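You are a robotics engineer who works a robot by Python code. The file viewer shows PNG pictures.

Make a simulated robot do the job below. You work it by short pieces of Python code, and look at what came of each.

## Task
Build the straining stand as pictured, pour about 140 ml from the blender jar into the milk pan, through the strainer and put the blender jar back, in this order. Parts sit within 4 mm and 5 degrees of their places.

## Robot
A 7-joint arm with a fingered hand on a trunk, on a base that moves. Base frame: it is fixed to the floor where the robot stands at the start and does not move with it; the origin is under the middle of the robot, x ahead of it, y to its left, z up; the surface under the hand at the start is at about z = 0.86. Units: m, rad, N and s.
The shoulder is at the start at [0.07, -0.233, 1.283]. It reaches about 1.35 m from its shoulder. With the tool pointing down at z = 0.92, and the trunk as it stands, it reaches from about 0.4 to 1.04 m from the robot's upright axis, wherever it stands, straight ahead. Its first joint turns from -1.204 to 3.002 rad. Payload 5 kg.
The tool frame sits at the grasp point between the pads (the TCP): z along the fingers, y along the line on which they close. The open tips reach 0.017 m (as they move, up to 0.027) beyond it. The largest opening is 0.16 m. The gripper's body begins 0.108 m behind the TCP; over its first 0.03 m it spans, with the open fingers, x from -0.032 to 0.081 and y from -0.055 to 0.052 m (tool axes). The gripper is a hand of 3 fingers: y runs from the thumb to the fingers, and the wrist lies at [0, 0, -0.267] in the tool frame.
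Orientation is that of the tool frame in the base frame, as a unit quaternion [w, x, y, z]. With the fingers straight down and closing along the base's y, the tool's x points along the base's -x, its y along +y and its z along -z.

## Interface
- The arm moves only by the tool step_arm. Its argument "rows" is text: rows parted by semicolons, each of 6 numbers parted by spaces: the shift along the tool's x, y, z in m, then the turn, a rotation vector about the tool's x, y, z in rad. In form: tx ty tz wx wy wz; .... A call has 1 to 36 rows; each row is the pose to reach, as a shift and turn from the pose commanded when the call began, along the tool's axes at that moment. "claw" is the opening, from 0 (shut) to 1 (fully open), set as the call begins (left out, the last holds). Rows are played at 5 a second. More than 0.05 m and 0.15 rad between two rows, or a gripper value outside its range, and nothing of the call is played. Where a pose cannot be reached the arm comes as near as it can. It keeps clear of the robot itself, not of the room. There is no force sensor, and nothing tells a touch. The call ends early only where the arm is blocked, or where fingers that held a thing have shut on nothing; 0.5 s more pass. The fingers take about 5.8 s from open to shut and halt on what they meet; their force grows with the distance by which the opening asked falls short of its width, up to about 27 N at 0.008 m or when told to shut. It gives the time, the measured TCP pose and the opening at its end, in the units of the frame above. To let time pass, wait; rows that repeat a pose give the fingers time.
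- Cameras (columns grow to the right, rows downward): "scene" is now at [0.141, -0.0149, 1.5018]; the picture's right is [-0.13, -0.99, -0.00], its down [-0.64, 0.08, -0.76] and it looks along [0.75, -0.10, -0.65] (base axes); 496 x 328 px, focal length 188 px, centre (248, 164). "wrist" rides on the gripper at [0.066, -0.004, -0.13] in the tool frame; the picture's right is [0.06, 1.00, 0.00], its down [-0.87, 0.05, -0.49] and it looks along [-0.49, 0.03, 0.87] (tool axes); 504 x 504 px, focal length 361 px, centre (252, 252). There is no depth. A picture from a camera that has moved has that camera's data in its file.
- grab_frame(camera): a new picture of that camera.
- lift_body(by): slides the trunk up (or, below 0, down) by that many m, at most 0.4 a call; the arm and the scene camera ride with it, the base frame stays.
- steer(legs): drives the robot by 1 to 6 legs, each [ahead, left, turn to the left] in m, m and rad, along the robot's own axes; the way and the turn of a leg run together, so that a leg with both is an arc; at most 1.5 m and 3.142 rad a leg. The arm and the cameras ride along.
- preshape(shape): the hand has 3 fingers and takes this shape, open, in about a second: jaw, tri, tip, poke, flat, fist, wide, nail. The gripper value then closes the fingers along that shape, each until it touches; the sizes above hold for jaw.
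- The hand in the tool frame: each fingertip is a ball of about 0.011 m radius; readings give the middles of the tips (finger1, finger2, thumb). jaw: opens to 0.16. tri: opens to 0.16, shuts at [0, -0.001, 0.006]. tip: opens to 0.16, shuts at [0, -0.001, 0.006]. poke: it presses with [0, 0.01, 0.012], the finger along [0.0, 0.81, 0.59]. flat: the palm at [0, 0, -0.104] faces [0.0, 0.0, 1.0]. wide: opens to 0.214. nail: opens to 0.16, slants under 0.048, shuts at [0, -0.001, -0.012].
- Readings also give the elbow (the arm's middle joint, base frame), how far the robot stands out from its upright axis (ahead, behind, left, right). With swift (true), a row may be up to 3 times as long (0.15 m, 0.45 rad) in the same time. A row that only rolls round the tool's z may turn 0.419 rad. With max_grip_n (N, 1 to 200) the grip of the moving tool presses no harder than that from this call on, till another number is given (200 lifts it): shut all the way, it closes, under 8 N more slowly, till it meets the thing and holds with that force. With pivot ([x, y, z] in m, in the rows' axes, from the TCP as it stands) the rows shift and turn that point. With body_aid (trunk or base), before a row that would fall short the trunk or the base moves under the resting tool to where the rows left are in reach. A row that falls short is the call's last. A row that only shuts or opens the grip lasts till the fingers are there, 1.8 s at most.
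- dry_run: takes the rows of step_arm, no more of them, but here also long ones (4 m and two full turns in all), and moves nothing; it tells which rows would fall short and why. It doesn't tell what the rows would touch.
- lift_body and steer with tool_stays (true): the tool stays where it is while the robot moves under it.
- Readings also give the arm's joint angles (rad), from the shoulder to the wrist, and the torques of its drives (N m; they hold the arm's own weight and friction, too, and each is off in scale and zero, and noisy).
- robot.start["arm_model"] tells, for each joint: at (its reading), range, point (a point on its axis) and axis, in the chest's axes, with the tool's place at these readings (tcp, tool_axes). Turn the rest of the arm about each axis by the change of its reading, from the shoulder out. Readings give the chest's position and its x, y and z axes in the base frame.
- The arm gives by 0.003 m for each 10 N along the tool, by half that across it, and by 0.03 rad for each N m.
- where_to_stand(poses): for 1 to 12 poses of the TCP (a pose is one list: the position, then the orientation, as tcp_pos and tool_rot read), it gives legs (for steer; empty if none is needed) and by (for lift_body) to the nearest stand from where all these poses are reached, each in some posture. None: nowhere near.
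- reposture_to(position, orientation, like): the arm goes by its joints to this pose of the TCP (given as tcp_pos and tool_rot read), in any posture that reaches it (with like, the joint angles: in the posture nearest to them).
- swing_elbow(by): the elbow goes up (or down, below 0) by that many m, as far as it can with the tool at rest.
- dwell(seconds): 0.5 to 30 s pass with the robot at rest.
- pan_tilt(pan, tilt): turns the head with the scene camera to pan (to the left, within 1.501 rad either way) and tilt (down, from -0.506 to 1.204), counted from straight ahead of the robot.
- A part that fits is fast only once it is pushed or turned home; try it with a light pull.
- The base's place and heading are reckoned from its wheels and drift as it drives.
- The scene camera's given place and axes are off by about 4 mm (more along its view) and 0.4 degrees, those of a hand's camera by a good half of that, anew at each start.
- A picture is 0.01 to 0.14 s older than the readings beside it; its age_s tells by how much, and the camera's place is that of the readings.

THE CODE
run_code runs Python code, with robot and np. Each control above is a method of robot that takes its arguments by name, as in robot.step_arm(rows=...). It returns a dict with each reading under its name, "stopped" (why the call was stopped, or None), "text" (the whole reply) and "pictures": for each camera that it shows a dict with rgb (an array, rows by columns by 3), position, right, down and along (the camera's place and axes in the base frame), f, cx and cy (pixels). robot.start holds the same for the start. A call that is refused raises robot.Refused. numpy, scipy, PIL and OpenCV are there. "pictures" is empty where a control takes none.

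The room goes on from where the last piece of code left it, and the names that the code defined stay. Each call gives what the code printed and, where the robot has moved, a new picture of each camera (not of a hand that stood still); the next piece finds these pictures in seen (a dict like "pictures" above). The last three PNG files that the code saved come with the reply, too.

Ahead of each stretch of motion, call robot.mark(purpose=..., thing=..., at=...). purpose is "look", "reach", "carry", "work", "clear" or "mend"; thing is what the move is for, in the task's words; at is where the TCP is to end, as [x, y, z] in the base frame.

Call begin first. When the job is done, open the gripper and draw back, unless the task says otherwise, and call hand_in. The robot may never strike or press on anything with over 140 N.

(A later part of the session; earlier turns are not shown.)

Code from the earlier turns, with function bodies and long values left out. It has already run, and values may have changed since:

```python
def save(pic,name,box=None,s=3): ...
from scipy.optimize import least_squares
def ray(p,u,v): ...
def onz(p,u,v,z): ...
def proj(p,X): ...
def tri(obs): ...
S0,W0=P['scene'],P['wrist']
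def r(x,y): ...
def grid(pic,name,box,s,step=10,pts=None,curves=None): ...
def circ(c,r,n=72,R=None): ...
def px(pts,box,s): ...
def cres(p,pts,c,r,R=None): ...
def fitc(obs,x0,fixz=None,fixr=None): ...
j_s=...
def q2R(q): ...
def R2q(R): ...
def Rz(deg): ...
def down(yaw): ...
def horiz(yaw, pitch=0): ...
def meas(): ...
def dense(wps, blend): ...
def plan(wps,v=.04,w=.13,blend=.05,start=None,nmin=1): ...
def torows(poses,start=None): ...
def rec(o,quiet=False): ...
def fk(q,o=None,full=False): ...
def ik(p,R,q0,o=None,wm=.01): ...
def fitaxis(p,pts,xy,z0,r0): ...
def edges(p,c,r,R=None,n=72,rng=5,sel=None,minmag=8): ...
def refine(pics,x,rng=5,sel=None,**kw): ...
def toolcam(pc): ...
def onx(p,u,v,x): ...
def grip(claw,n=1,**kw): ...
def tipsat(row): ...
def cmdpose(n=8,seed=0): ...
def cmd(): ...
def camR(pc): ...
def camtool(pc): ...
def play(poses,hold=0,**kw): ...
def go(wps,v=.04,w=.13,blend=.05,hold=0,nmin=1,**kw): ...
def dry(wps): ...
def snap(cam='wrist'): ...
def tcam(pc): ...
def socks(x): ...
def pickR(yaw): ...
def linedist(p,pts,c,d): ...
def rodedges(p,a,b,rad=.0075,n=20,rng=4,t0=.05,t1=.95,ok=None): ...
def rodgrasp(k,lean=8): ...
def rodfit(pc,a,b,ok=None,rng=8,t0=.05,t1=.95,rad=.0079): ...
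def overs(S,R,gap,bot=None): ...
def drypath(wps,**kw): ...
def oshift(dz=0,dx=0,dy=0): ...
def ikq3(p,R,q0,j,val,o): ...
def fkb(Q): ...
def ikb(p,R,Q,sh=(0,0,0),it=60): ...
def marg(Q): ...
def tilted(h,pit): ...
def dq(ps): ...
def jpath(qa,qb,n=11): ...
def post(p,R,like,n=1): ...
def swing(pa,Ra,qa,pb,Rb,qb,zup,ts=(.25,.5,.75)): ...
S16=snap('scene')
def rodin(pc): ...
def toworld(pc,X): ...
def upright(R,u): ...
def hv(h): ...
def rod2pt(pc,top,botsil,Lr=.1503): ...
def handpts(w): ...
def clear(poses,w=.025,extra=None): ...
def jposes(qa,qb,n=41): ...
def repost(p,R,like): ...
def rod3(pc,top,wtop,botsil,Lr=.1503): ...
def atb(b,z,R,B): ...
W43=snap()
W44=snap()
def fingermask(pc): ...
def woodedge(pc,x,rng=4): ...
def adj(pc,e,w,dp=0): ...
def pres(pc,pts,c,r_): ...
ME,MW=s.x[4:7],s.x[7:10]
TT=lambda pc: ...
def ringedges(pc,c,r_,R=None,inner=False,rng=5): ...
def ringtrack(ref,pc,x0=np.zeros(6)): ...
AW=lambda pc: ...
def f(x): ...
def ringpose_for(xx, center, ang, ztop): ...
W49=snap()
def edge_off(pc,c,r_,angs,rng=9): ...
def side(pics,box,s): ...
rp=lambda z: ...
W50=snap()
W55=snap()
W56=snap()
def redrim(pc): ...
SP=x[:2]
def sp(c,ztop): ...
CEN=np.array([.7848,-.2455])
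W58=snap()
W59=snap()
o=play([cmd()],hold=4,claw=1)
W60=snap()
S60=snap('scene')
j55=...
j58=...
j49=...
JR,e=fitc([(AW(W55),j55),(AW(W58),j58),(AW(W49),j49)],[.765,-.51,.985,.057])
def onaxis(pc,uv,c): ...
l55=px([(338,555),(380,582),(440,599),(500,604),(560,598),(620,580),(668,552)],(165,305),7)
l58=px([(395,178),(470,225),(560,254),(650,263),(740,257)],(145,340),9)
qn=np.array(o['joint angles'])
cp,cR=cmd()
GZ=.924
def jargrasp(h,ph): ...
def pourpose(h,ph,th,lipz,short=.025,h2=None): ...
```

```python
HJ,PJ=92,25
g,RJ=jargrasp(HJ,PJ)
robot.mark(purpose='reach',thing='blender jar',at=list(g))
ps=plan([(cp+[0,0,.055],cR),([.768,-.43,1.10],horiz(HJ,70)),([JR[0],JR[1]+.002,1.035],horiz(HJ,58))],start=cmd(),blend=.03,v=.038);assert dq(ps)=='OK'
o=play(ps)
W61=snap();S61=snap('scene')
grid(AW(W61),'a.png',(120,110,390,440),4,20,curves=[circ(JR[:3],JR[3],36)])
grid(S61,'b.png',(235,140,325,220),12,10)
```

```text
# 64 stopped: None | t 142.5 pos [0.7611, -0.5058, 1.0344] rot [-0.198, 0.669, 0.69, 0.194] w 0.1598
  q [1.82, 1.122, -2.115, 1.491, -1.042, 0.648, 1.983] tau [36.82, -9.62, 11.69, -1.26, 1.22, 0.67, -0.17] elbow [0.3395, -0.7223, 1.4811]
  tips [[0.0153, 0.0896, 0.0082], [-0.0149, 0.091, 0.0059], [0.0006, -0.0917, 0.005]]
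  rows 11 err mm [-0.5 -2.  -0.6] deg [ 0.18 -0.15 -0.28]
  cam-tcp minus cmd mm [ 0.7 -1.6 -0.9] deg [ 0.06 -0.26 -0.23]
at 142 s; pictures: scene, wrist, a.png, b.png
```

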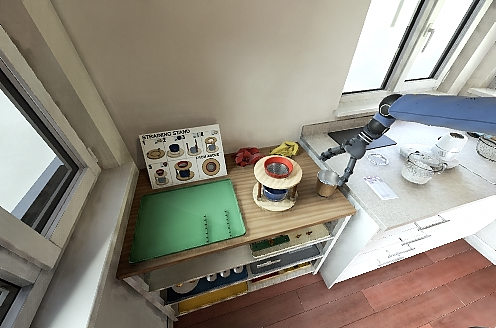

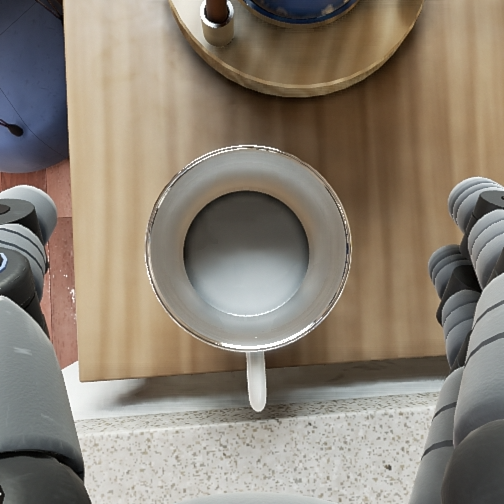

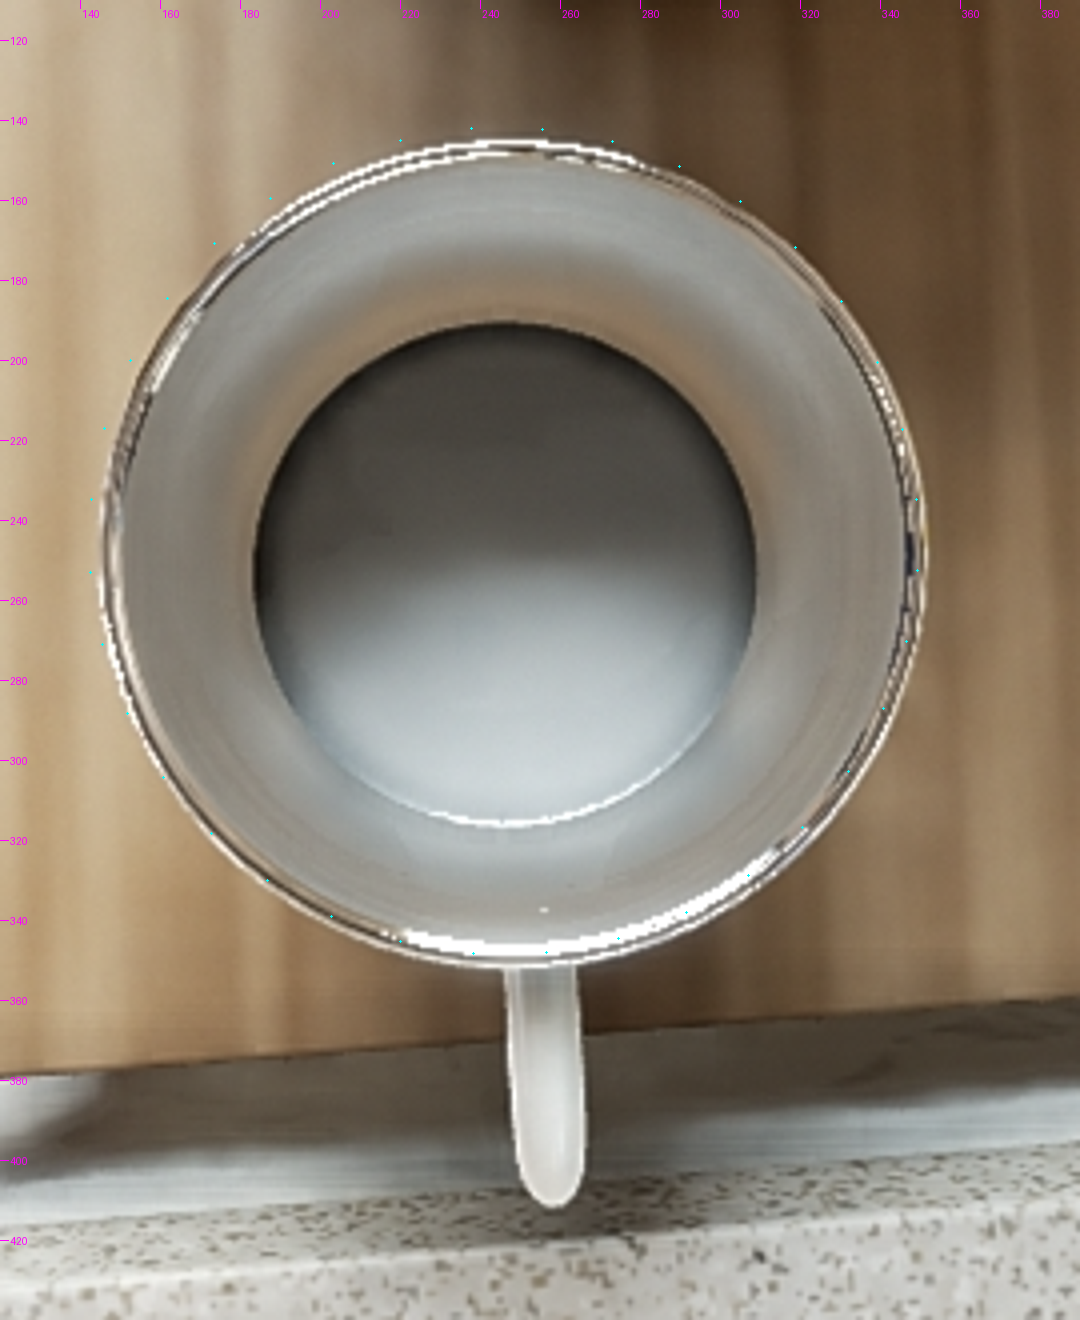

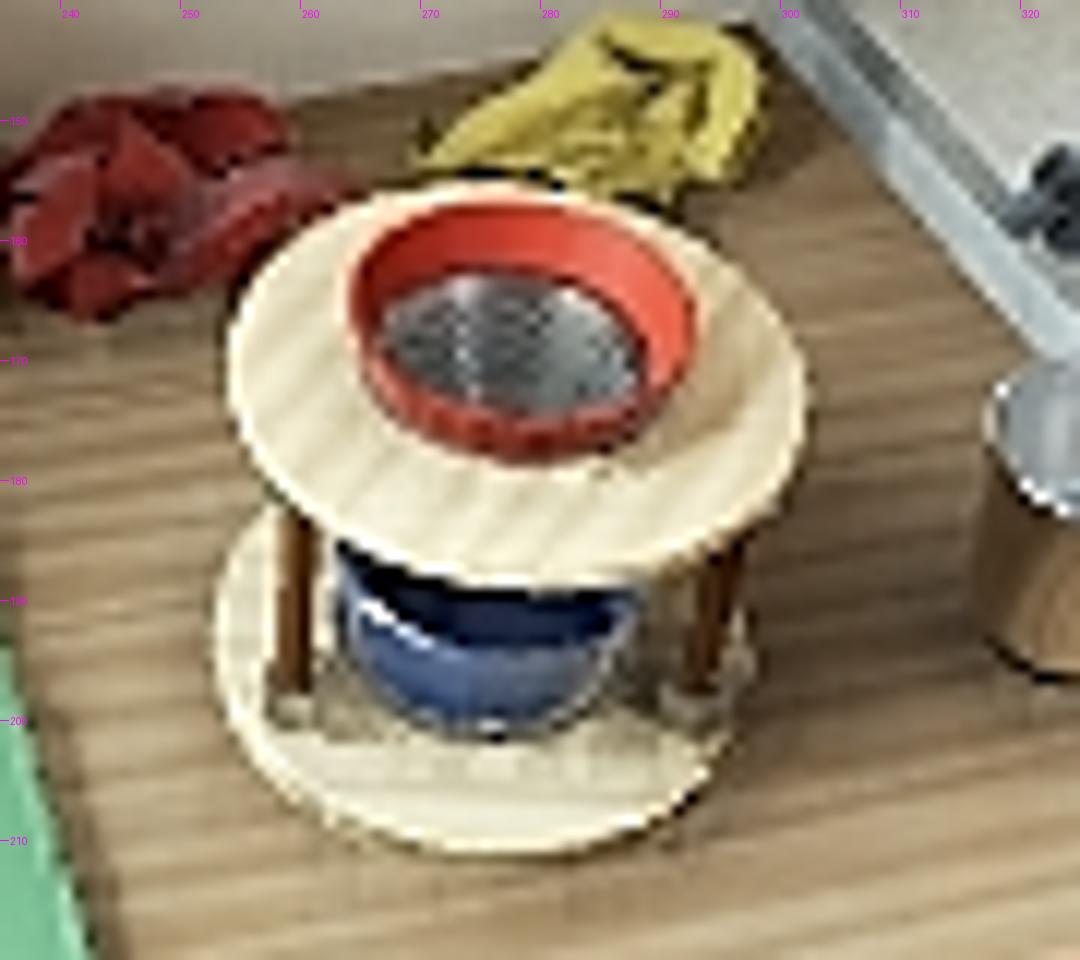

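```python
j61=px([(99,560),(130,395),(222,257),(360,168),(515,139),(672,168),(805,260),(897,395),(928,555),(897,712),(808,848),(675,937),(518,969),(358,938),(222,850),(130,715)],(120,110),4)
JR,e=fitc([(AW(W55),j55),(AW(W58),j58),(AW(W49),j49),(AW(W61),j61)],JR);print('jar rim',JR,e)
def aligned(pc,pts,c,r_):
    s=least_squares(lambda d:np.r_[pres(adj(pc,ME,MW,d),pts,c,r_)/.4,d/.001],np.zeros(3),x_scale=.001);print('  dp',np.round(s.x*1e3,1),round(s.fun[:-3].std()*.4,2));return adj(pc,ME,MW,s.x)
A55,A58,A49,A61=[aligned(pc,p_,JR[:3],JR[3]) for pc,p_ in ((W55,j55),(W58,j58),(W49,j49),(W61,j61))]
x,e,ob=refine([A61],[*JR[:2],.913,.046],rng=5,fixz=.913);print('liq61',x,e);l61=ob[0][1]
s=least_squares(lambda x:np.concatenate([pres(pc,p_,np.r_[JR[:2],x[0]],x[1]) for pc,p_ in ((A61,l61[::4]),(A55,l55),(A58,l58))]),[.913,.046],x_scale=.001);print('liquid z,r',s.x,s.fun.std())
print('inner rim',fitc([(A61,px([(122,560),(150,400),(235,275),(515,160),(795,280),(903,555),(790,830),(520,940),(238,835)],(120,110),4))],JR,fixz=JR[2]))
print('sil L',[onaxis(A55,q,JR) for q in px([(140,605),(163,545),(185,450),(210,350),(235,255),(265,185)],(165,305),7)])
print('sil R',[onaxis(A55,q,JR) for q in px([(845,620),(822,540),(797,450),(783,350),(778,280)],(165,305),7)])
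for z in (.95,.96,.97):
    h_=onz(A61,258.5,412,z)-JR[:3];print(z,np.linalg.norm(h_[:2]),np.degrees(np.arctan2(h_[1],h_[0])))
print('handle',tri([(A58,217.3,425.5),(A61,258,404)]))
grid(A55,'a.png',(165,305,305,465),7,10,curves=[circ(np.r_[JR[:2],z],r_,90) for z,r_ in ((.86,.04),(.87,.045),(.89,.047),(.912,.048),(.935,.049),(.96,.052))])
grid(W49,'b.png',(175,350,305,500),8,10)
grid(W44,'c.png',(380,270,480,410),7,10)
```

```text
jar rim [ 0.7626 -0.5073  0.9814  0.0566] 0.7
  dp [ 0.5  0.4 -0.1] 0.58
  dp [ 0.9 -0.4  0.5] 0.18
  dp [0.4 0.9 0.5] 0.48
  dp [-0.4 -0.  -0.2] 0.21
liq61 [ 0.7627 -0.5077  0.913   0.0463] 0.16
liquid z,r [0.9112 0.0466] 0.4638735284604366
inner rim (array([ 0.7624, -0.5071,  0.9814,  0.0534]), np.float64(0.41))
sil L [array([0.9587, 0.0512]), array([0.9476, 0.0495]), array([0.9292, 0.0487]), array([0.9081, 0.0475]), array([0.886, 0.046]), array([0.8676, 0.0428])]
sil R [array([0.9589, 0.0516]), array([0.944 , 0.0496]), array([0.926 , 0.0472]), array([0.9048, 0.0465]), array([0.8889, 0.0468])]
0.95 0.10055496970313448 -81.486562292323
0.96 0.09663829958500461 -81.6566808173145
0.97 0.09272255337169594 -81.84116956282465
handle (array([ 0.7751, -0.5972,  0.9629]), [array([0.56, 0.11]), array([-1.11, -0.27])])
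at 142 s; pictures: a.png, b.png, c.png
```

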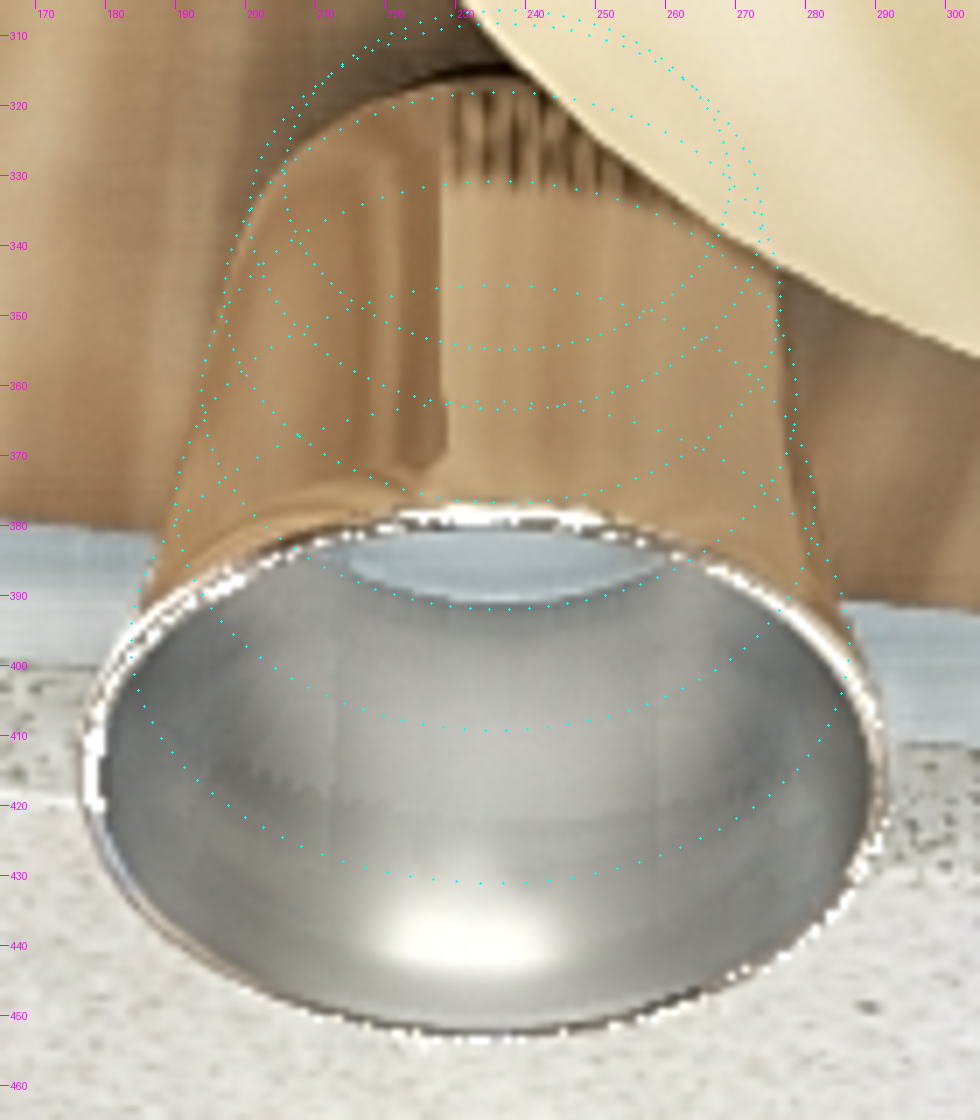

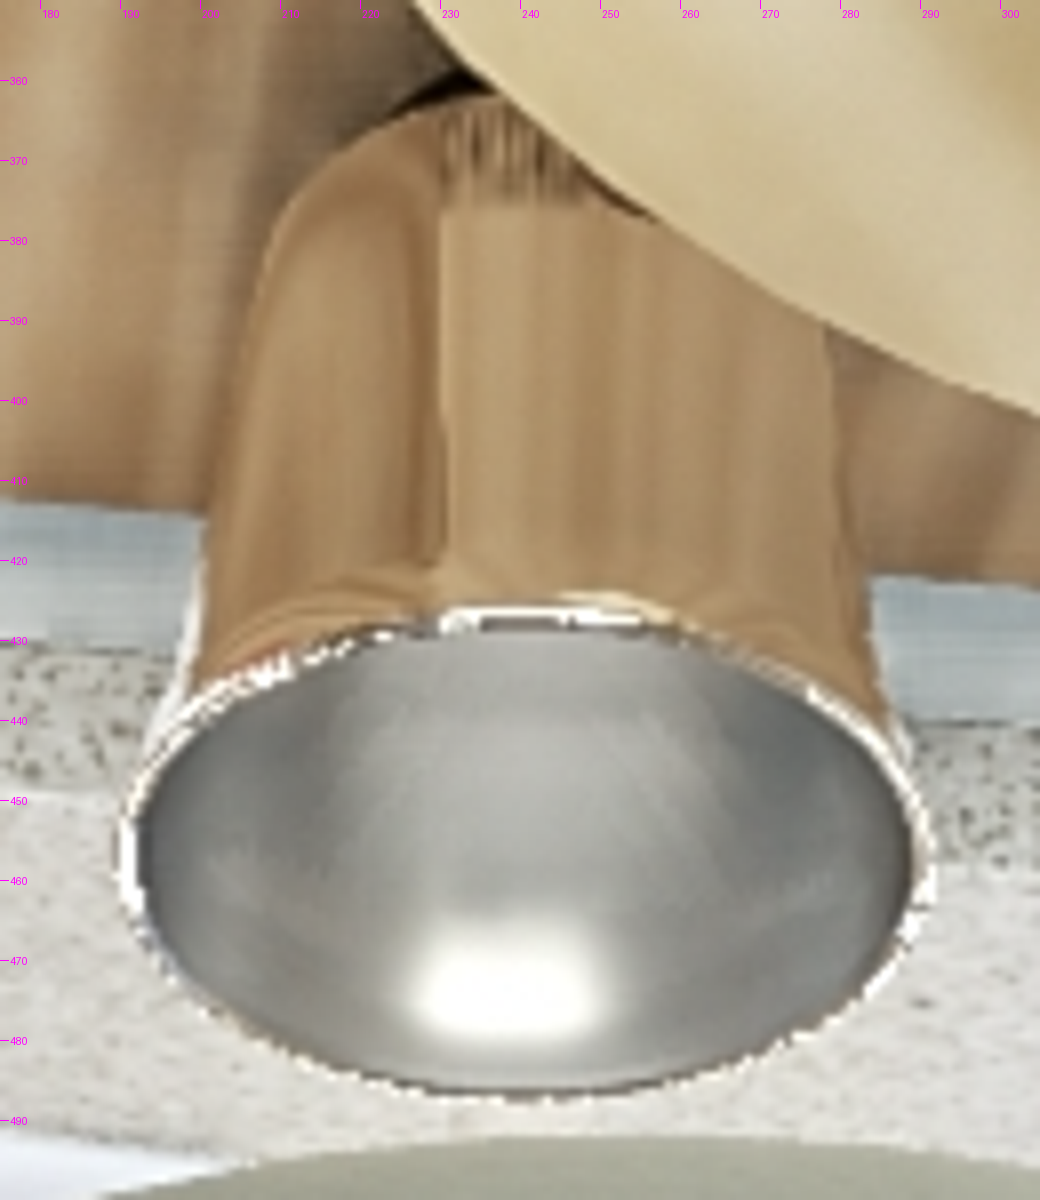

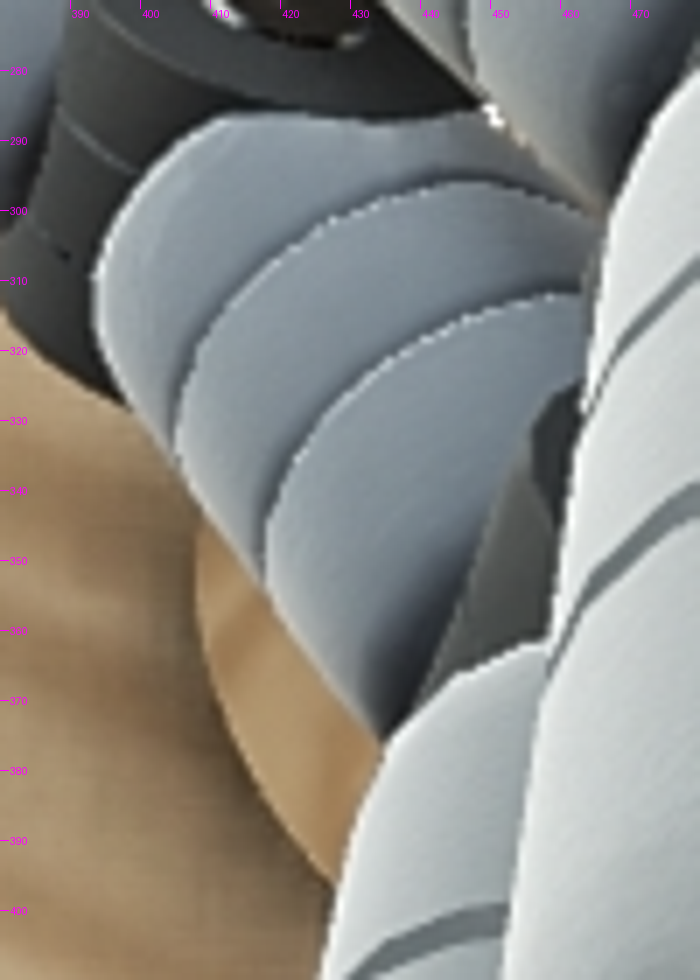

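```python
s55=px([(140,605),(163,545),(175,495),(185,450),(197,400),(210,350),(222,300),(235,255),(247,215),(265,185),(290,152),(330,122),(380,98),(440,80),(490,74),(520,77)],(165,305),7)
s55r=px([(845,620),(822,540),(810,495),(797,450),(789,400),(783,350),(778,280)],(165,305),7)
s49=px([(150,735),(175,660),(195,570),(212,490),(228,420),(245,340),(262,265),(285,210),(330,160),(390,122),(450,102),(495,96)],(175,350),8)
s49r=px([(905,725),(885,660),(868,575),(850,500),(836,420),(826,330)],(175,350),8)
for z in np.arange(.86,.975,.005):
    print(round(z,3),[round(min(np.linalg.norm((onz(pc,*q,z)-JR[:3])[:2]) for q in pts)*1e3,1) for pc,pts in ((A55,s55),(A55,s55r),(A49,s49),(A49,s49r))])
def enh(pc,box,s,gam=.55):
    d=dict(pc);d['rgb']=(255*(pc['rgb']/255.)**gam).astype(np.uint8);return d
s=least_squares(lambda d:pres(dict(S0,position=S0['position']+np.r_[0,d]),j_s,JR[:3],JR[3]-.001),np.zeros(2),x_scale=.001);S0a=dict(S0,position=S0['position']+np.r_[0,s.x])
grid(enh(S0a,0,0,.7),'a.png',(310,138,365,186),20,5,curves=[circ(np.r_[JR[:2],z],r_,60) for z,r_ in ((.859,.027),(.889,.047))]+[circ(JR[:3],JR[3])])
grid(enh(AW(W56),0,0,.6),'b.png',(75,390,150,460),13,5,curves=[circ(np.r_[JR[:2],z],r_,60) for z,r_ in ((.859,.027),(.889,.047))])
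```

```text
0.86 [np.float64(25.5), np.float64(54.5), np.float64(21.2), np.float64(64.3)]
0.865 [np.float64(29.6), np.float64(52.2), np.float64(26.1), np.float64(60.3)]
0.87 [np.float64(33.7), np.float64(50.3), np.float64(31.1), np.float64(56.7)]
0.875 [np.float64(37.9), np.float64(48.7), np.float64(36.2), np.float64(53.5)]
0.88 [np.float64(42.0), np.float64(47.6), np.float64(41.4), np.float64(50.9)]
0.885 [np.float64(45.7), np.float64(46.9), np.float64(45.9), np.float64(48.9)]
0.89 [np.float64(46.2), np.float64(46.8), np.float64(46.7), np.float64(47.6)]
0.895 [np.float64(46.8), np.float64(47.2), np.float64(47.6), np.float64(47.1)]
0.9 [np.float64(47.0), np.float64(46.7), np.float64(47.4), np.float64(47.3)]
0.905 [np.float64(47.6), np.float64(46.5), np.float64(47.9), np.float64(48.4)]
0.91 [np.float64(47.5), np.float64(46.8), np.float64(48.8), np.float64(47.6)]
0.915 [np.float64(48.0), np.float64(46.7), np.float64(48.4), np.float64(47.5)]
0.92 [np.float64(48.2), np.float64(46.9), np.float64(48.9), np.float64(48.3)]
0.925 [np.float64(48.6), np.float64(47.2), np.float64(49.5), np.float64(48.6)]
0.93 [np.float64(48.7), np.float64(47.4), np.float64(49.6), np.float64(48.7)]
0.935 [np.float64(49.1), np.float64(48.2), np.float64(50.6), np.float64(49.6)]
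0.94 [np.float64(49.1), np.float64(48.8), np.float64(50.4), np.float64(50.2)]
0.945 [np.float64(49.6), np.float64(49.6), np.float64(50.8), np.float64(50.7)]
0.95 [np.float64(49.6), np.float64(50.1), np.float64(52.1), np.float64(51.9)]
0.955 [np.float64(50.3), np.float64(51.2), np.float64(51.5), np.float64(51.6)]
0.96 [np.float64(51.3), np.float64(51.7), np.float64(52.0), np.float64(52.3)]
0.965 [np.float64(51.8), np.float64(52.2), np.float64(53.5), np.float64(53.5)]
0.97 [np.float64(53.1), np.float64(53.5), np.float64(53.8), np.float64(54.2)]
at 142 s; pictures: a.png, b.png
```

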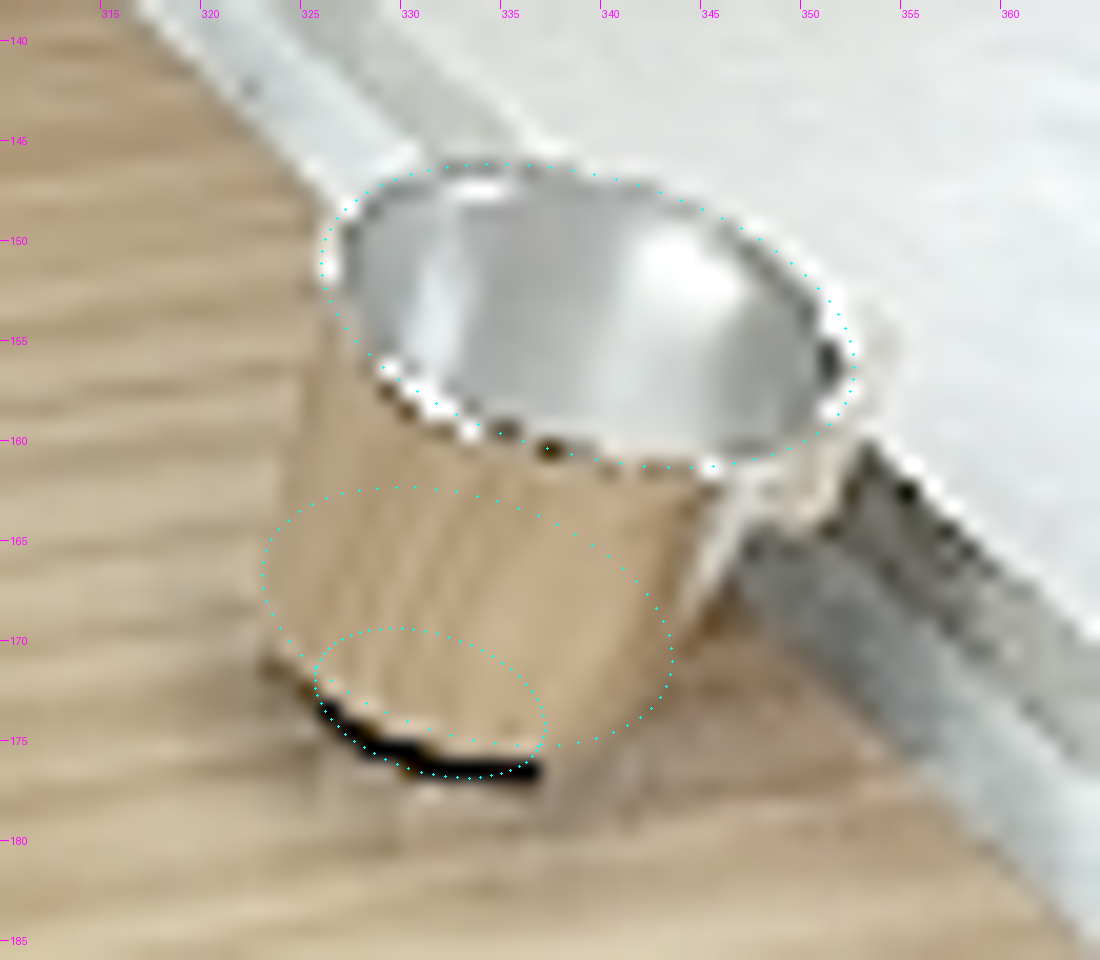

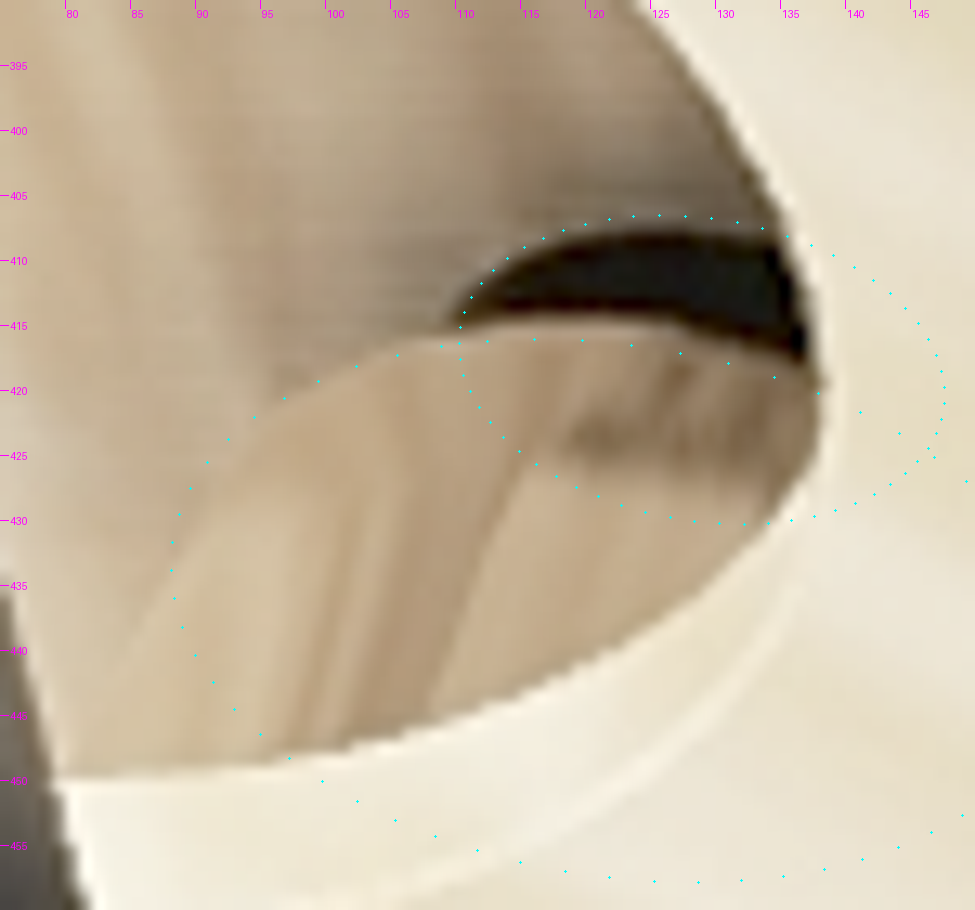

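```python
GZ=.922
def jargrasp(h,ph):
    R=horiz(h,ph);return np.r_[JR[:2],GZ]-R.apply([0,0,.0065]),R
cp,cR=cmd()
for h,ph in ((98,20),(95,20),(95,23)):
    g,R=jargrasp(h,ph)
    ps=plan([(g+[0,0,.05]-.012*hv(h),horiz(h,ph+3)),(g,R)],start=cmd(),blend=.03,v=.022,w=.11)
    Hh=handpts(.16);cl=9;cl2=9
    JP=np.r_[circ(JR[:3],JR[3],36),[np.r_[JR[:2],z]+r_*hv(-81.6) for z,r_ in ((.97,.06),(.97,.085),(.962,.096),(.95,.1),(.93,.1),(.91,.095))]]
    for p,R_ in ps:
        X=R_.inv().apply(JP-p);cl=min(cl,(np.linalg.norm(X[:,None]-Hh[None,:12,:3],axis=2)-Hh[:12,3]).min());m=(abs(X[:,0])<.04)&(abs(X[:,1])<.06)
        if m.any(): cl2=min(cl2,(X[m,2]+.104).min())
    print(h,ph,len(ps),dq(ps),cl,cl2)
    t=robot.dry_run(rows=torows(ps[::3]+[(g,R),(g+[0,0,.15],R),pourpose(h,ph,45,1.125,h2=100),pourpose(h,ph,75,1.095,h2=100),pourpose(h,ph,90,1.09,h2=100),pourpose(h,ph,45,1.125,h2=100),(g+[0,0,.15],R),(g,R)],cmd()))['text'];print(t.split('\n')[0])
```

```text
98 20 10 OK 0.020636028354786236 0.00661090103757217
every row is in reach
95 20 10 OK 0.02072576597198085 0.006767488659815676
every row is in reach
95 23 9 OK 0.017959766325778365 0.006657832635147021
every row is in reach
at 142 s; pictures: scene, wrist
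```

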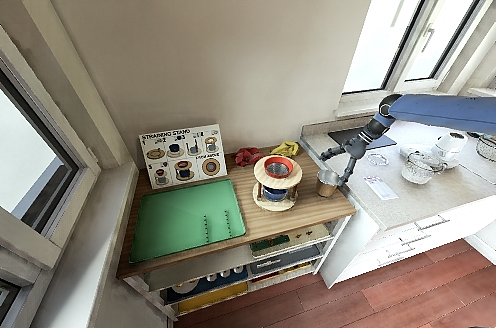

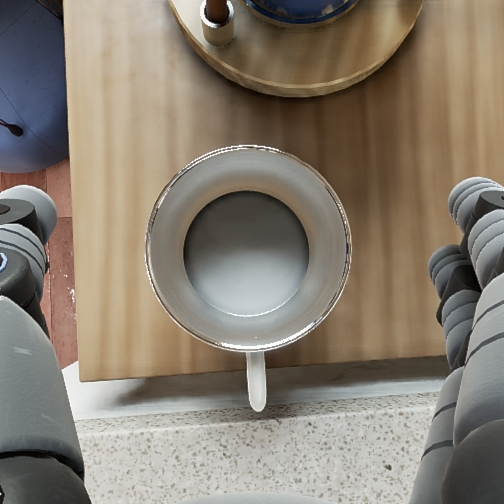

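```python
print(tri([(A55,110,461),(A58,135,448),(AW(W50),110,467)]))
print(tri([(AW(W58),358,476),(S0,333.7,115.3)]),tri([(AW(W58),358,476),(S0,358.5,133.5)]))
print(tri([(A58,135,448),(S0,399,178.7),(A55,110,461)]))
for z in (.86,.87,.88,.89,.9):
    a=onz(A61,252,408,z);b1_,b2_=onz(A55,170,399.5,z),onz(A55,300,411.5,z);print(z,a,b1_+(b2_-b1_)*(a[0]-b1_[0])/(b2_[0]-b1_[0]))
```

```text
(array([ 0.6461, -0.7469,  0.906 ]), [array([-0.14, -0.63]), array([-0.09,  0.3 ]), array([0.36, 0.36])])
(array([ 0.9085, -0.5162,  1.0811]), [array([ 5.9 , 22.98]), array([-2.12,  3.36])]) (array([ 1.0129, -0.7845,  0.9115]), [array([0.68, 2.09]), array([-0.29,  0.48])])
(array([ 0.6454, -0.7564,  0.9024]), [array([0.45, 1.73]), array([-0.58,  0.54]), array([-0.59,  0.55])])
0.86 [ 0.7794 -0.6383  0.86  ] [ 0.7794 -0.6459  0.86  ]
0.87 [ 0.7787 -0.6346  0.87  ] [ 0.7787 -0.6329  0.87  ]
0.88 [ 0.778  -0.6308  0.88  ] [ 0.778  -0.6199  0.88  ]
0.89 [ 0.7773 -0.6271  0.89  ] [ 0.7773 -0.6069  0.89  ]
0.9 [ 0.7767 -0.6233  0.9   ] [ 0.7767 -0.5938  0.9   ]
at 142 s; pictures: none, as the robot has not moved
```

```python
HJ,PJ=97,22
g,RJ=jargrasp(HJ,PJ)
ps=plan([(g+[0,0,.05]-.012*hv(HJ),horiz(HJ,PJ+3)),(g,RJ)],start=cmd(),blend=.03,v=.02,w=.10);assert dq(ps)=='OK'
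robot.mark(purpose='reach',thing='blender jar',at=list(g))
o=play(ps,claw=.135/.16)
W62=snap();S62=snap('scene')
grid(AW(W62),'a.png',(0,0,504,504),2.5,20,curves=[circ(JR[:3],JR[3]),circ(np.r_[JR[:2],.9112],.0466)])
grid(S62,'b.png',(290,140,400,220),10,10)
```

```text
# 65 stopped: None | t 144.9 pos [0.7622, -0.5138, 0.923] rot [-0.42, 0.548, 0.622, 0.369] w 0.1341
  q [1.398, 0.925, -2.122, 0.93, -0.84, 1.478, 1.663] tau [42.01, 6.05, 6.61, -2.97, 0.55, 1.6, -0.08] elbow [0.4216, -0.6608, 1.3507]
  tips [[0.0153, 0.079, 0.0066], [-0.0148, 0.0777, 0.0059], [-0.0005, -0.0802, 0.0053]]
  rows 10 err mm [-1.1 -0.5 -1.4] deg [-0.02  0.07  0.29]
  cam-tcp minus cmd mm [ 0.1 -0.1 -2.2] deg [-0.1   0.04  0.2 ]
at 145 s; pictures: scene, wrist, a.png, b.png
```

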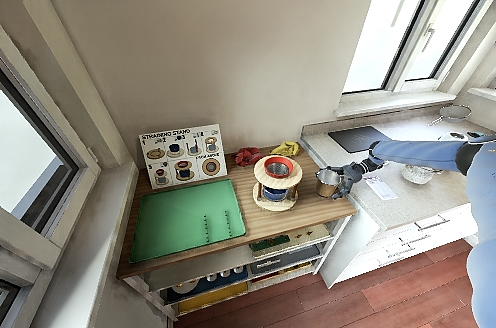

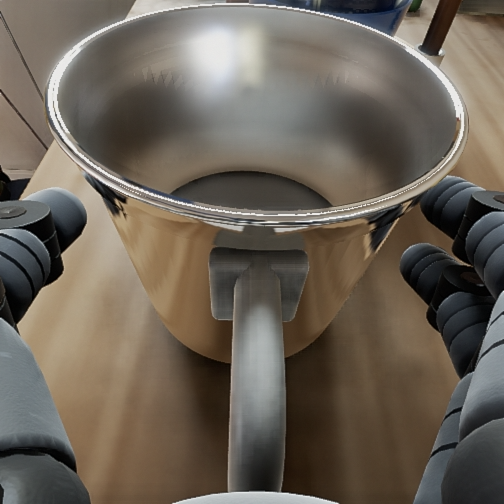

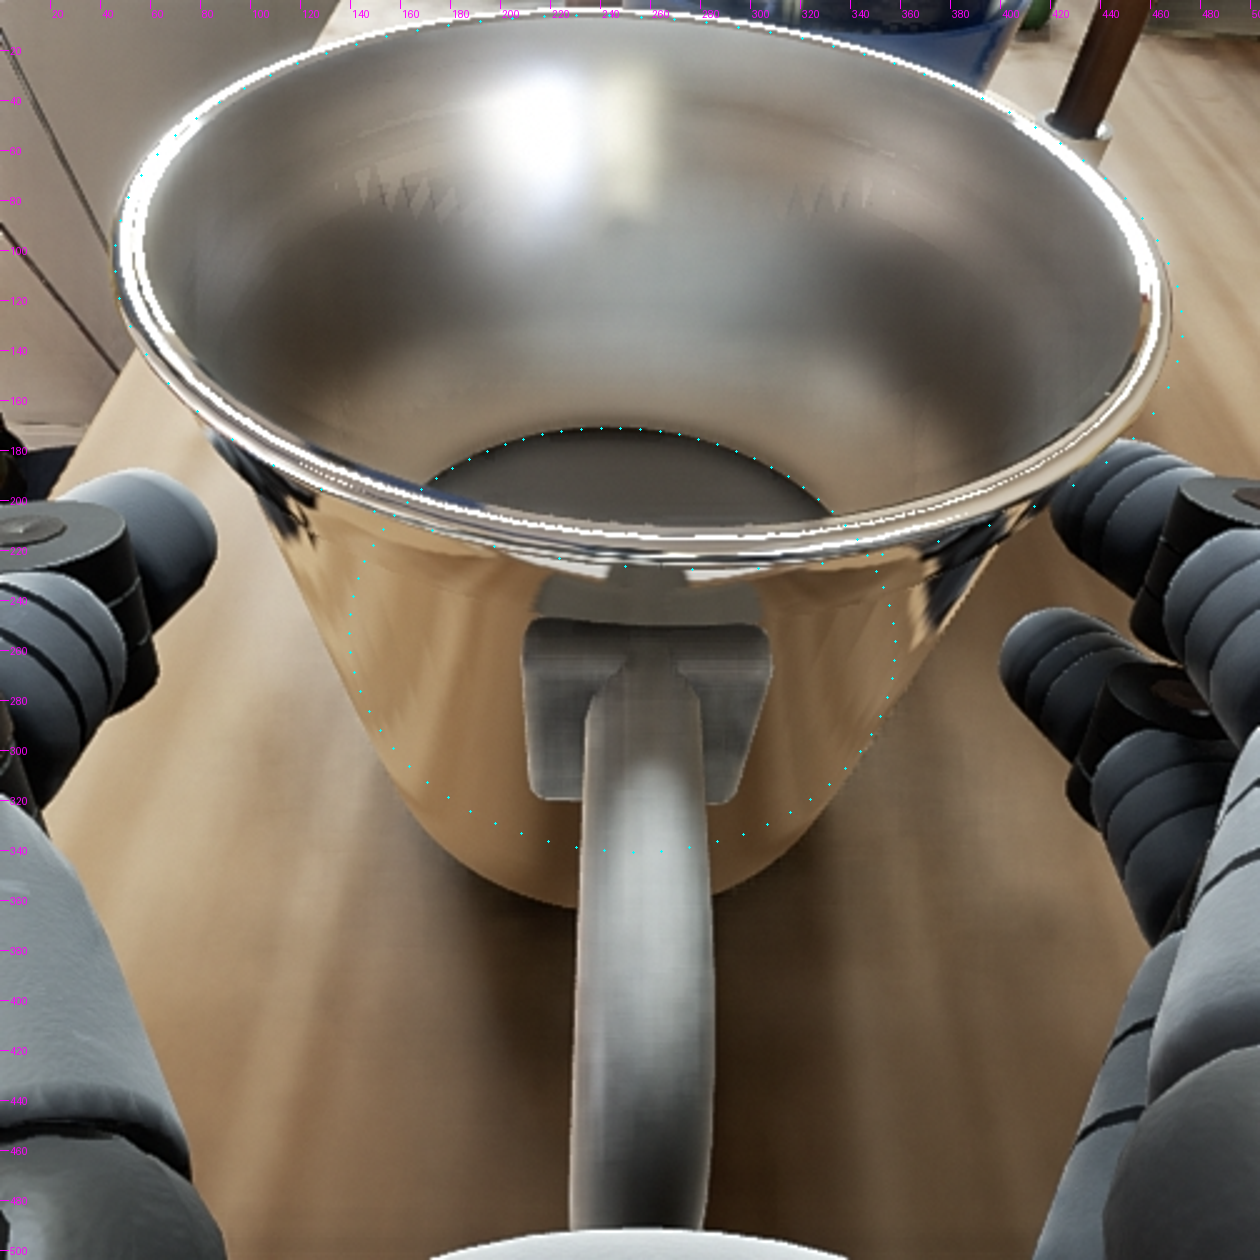

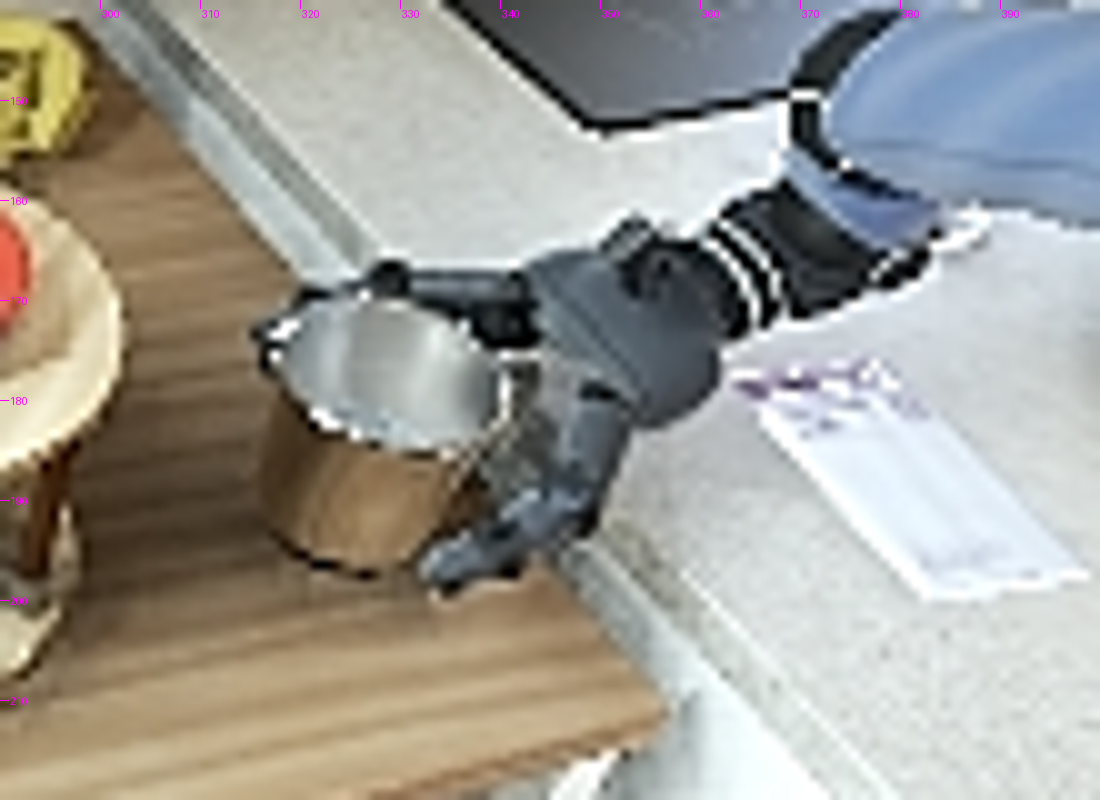

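```python
o=grip(0,max_grip_n=200)
W63=snap()
if o['gripper_width']>.098: o=grip(0);W63=snap()
side([W62,W63],(0,0,504,504),2).save('a.png')
```

```text
# 66 stopped: None | t 147.3 pos [0.7624, -0.5138, 0.9231] rot [-0.419, 0.549, 0.623, 0.368] w 0.0896
  q [1.398, 0.927, -2.121, 0.932, -0.841, 1.477, 1.663] tau [41.41, 6.91, 6.45, -3.76, 0.37, 1.53, -0.05] elbow [0.423, -0.6645, 1.3495]
  tips [[0.0144, 0.0546, 0.0063], [-0.015, 0.0534, 0.0058], [-0.0003, -0.0575, 0.0045]]
  cam-tcp minus cmd mm [ 0.4 -0.1 -2.1] deg [-0.17  0.03  0.17]
at 147 s; pictures: scene, wrist
```

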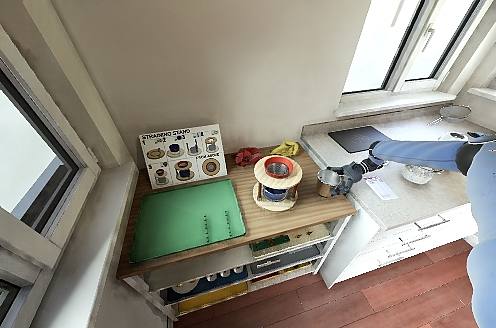

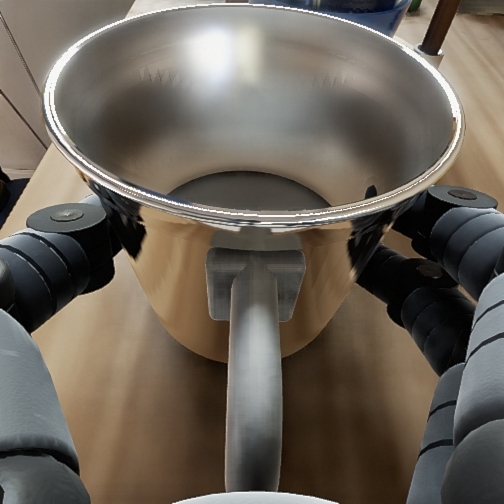

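```python
pG,RG_=camtool(W63);pG=(pG+np.array(o['tcp_pos']))/2
# jar frame (origin: rim centre, z up, x = pouring direction) in the tool frame
rim62=px([(110,255),(130,165),(200,95),(320,42),(450,15),(580,6),(720,13),(850,42),(980,88),(1090,160),(1150,235),(1172,320),(1150,400),(1080,470),(960,530),(820,560),(680,568),(520,558),(380,520),(250,455),(160,380),(120,315)],(0,0),2.5)
Mj=(RG_.inv()*Rz(HJ)).as_matrix()
s=least_squares(lambda x:cres(TT(W62),rim62,x[:3],.0566,Mj),RG_.inv().apply(JR[:3]-pG),x_scale=.001,diff_step=1e-4);print(s.x,RG_.inv().apply(JR[:3]-pG),s.fun.std())
cj=RG_.inv().apply(JR[:3]-pG)+[0,-.0008,0]
LIP=cj+Mj@[.0555,0,0]
JPTS=np.concatenate([circ([0,0,z-JR[2]],r_,24) for z,r_ in ((.9814,.0566),(.97,.0535),(.96,.052),(.95,.0505),(.94,.0495),(.925,.0485),(.91,.048),(.897,.047),(.885,.0465),(.872,.035),(.859,.027))])@Mj.T+cj
OBS={'strainer':(CEN,.0684,1.068),'ring':(CEN,.1135,1.039)}
JX=np.c_[JPTS,np.zeros(len(JPTS))]
H2=100
def lipz(th): return np.interp(th,[30,45,60,70,90],[1.155,1.122,1.099,1.092,1.088])
def pp(th,short=.022):
    R2=horiz(H2,PJ+th);return np.r_[CEN,lipz(th)]-short*hv(H2)-R2.apply(LIP),R2
for th in (45,55,60,65,70,80,88): print(th,clear([pp(th)],.096,JX))
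cp,cR=cmd();GP0=(cp.copy(),cR)
ps=plan([(cp+[0,0,.10],cR),(cp+[.01,.06,.215],horiz(98,PJ+15)),pp(45)],start=cmd(),v=.024,w=.07,blend=.07);print(len(ps),clear(ps,.096,JX));assert dq(ps)=='OK'
c=clear(ps,.096,JX);assert min(c['strainer'],c['ring'])>.012
robot.mark(purpose='carry',thing='blender jar',at=list(pp(45)[0]))
o=play(ps)
W64=snap();S64=snap('scene')
grid(W64,'a.png',(0,0,504,380),3,20)
grid(S64,'b.png',(240,110,370,220),9,10)
```

```text
[ 0.0577 -0.0011 -0.017 ] [ 0.0567  0.0003 -0.0163] 1.7891961020921272
45 {'strainer': 0.013, 'ring': 0.02, 'z': 1.055}
55 {'strainer': 0.012, 'ring': 0.02, 'z': 1.059}
60 {'strainer': 0.011, 'ring': 0.019, 'z': 1.058}
65 {'strainer': 0.012, 'ring': 0.024, 'z': 1.063}
70 {'strainer': 0.014, 'ring': 0.028, 'z': 1.067}
80 {'strainer': 0.021, 'ring': 0.043, 'z': 1.082}
88 {'strainer': 0.019, 'ring': 0.048, 'z': 1.087}
19 {'strainer': 0.013, 'ring': 0.02, 'z': 0.87}
# 67 stopped: None | t 151.5 pos [0.8061, -0.3539, 1.1245] rot [-0.154, 0.631, 0.749, 0.129] w 0.0891
  q [1.934, 0.902, -2.075, 1.592, -1.133, 0.562, 2.14] tau [46.42, -9.72, 14.03, -3.3, 1.42, 1.07, -0.12] elbow [0.4274, -0.6547, 1.5475]
  tips [[0.0144, 0.0546, 0.0063], [-0.015, 0.0534, 0.0058], [-0.0003, -0.0575, 0.0045]]
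  rows 19 err mm [ 2.3 -2.9  0.5] deg [ 0.17  0.09 -0.21]
  cam-tcp minus cmd mm [ 4.  -2.9  0.7] deg [ 0.25 -0.04 -0.23]
at 152 s; pictures: scene, wrist, a.png, b.png
```

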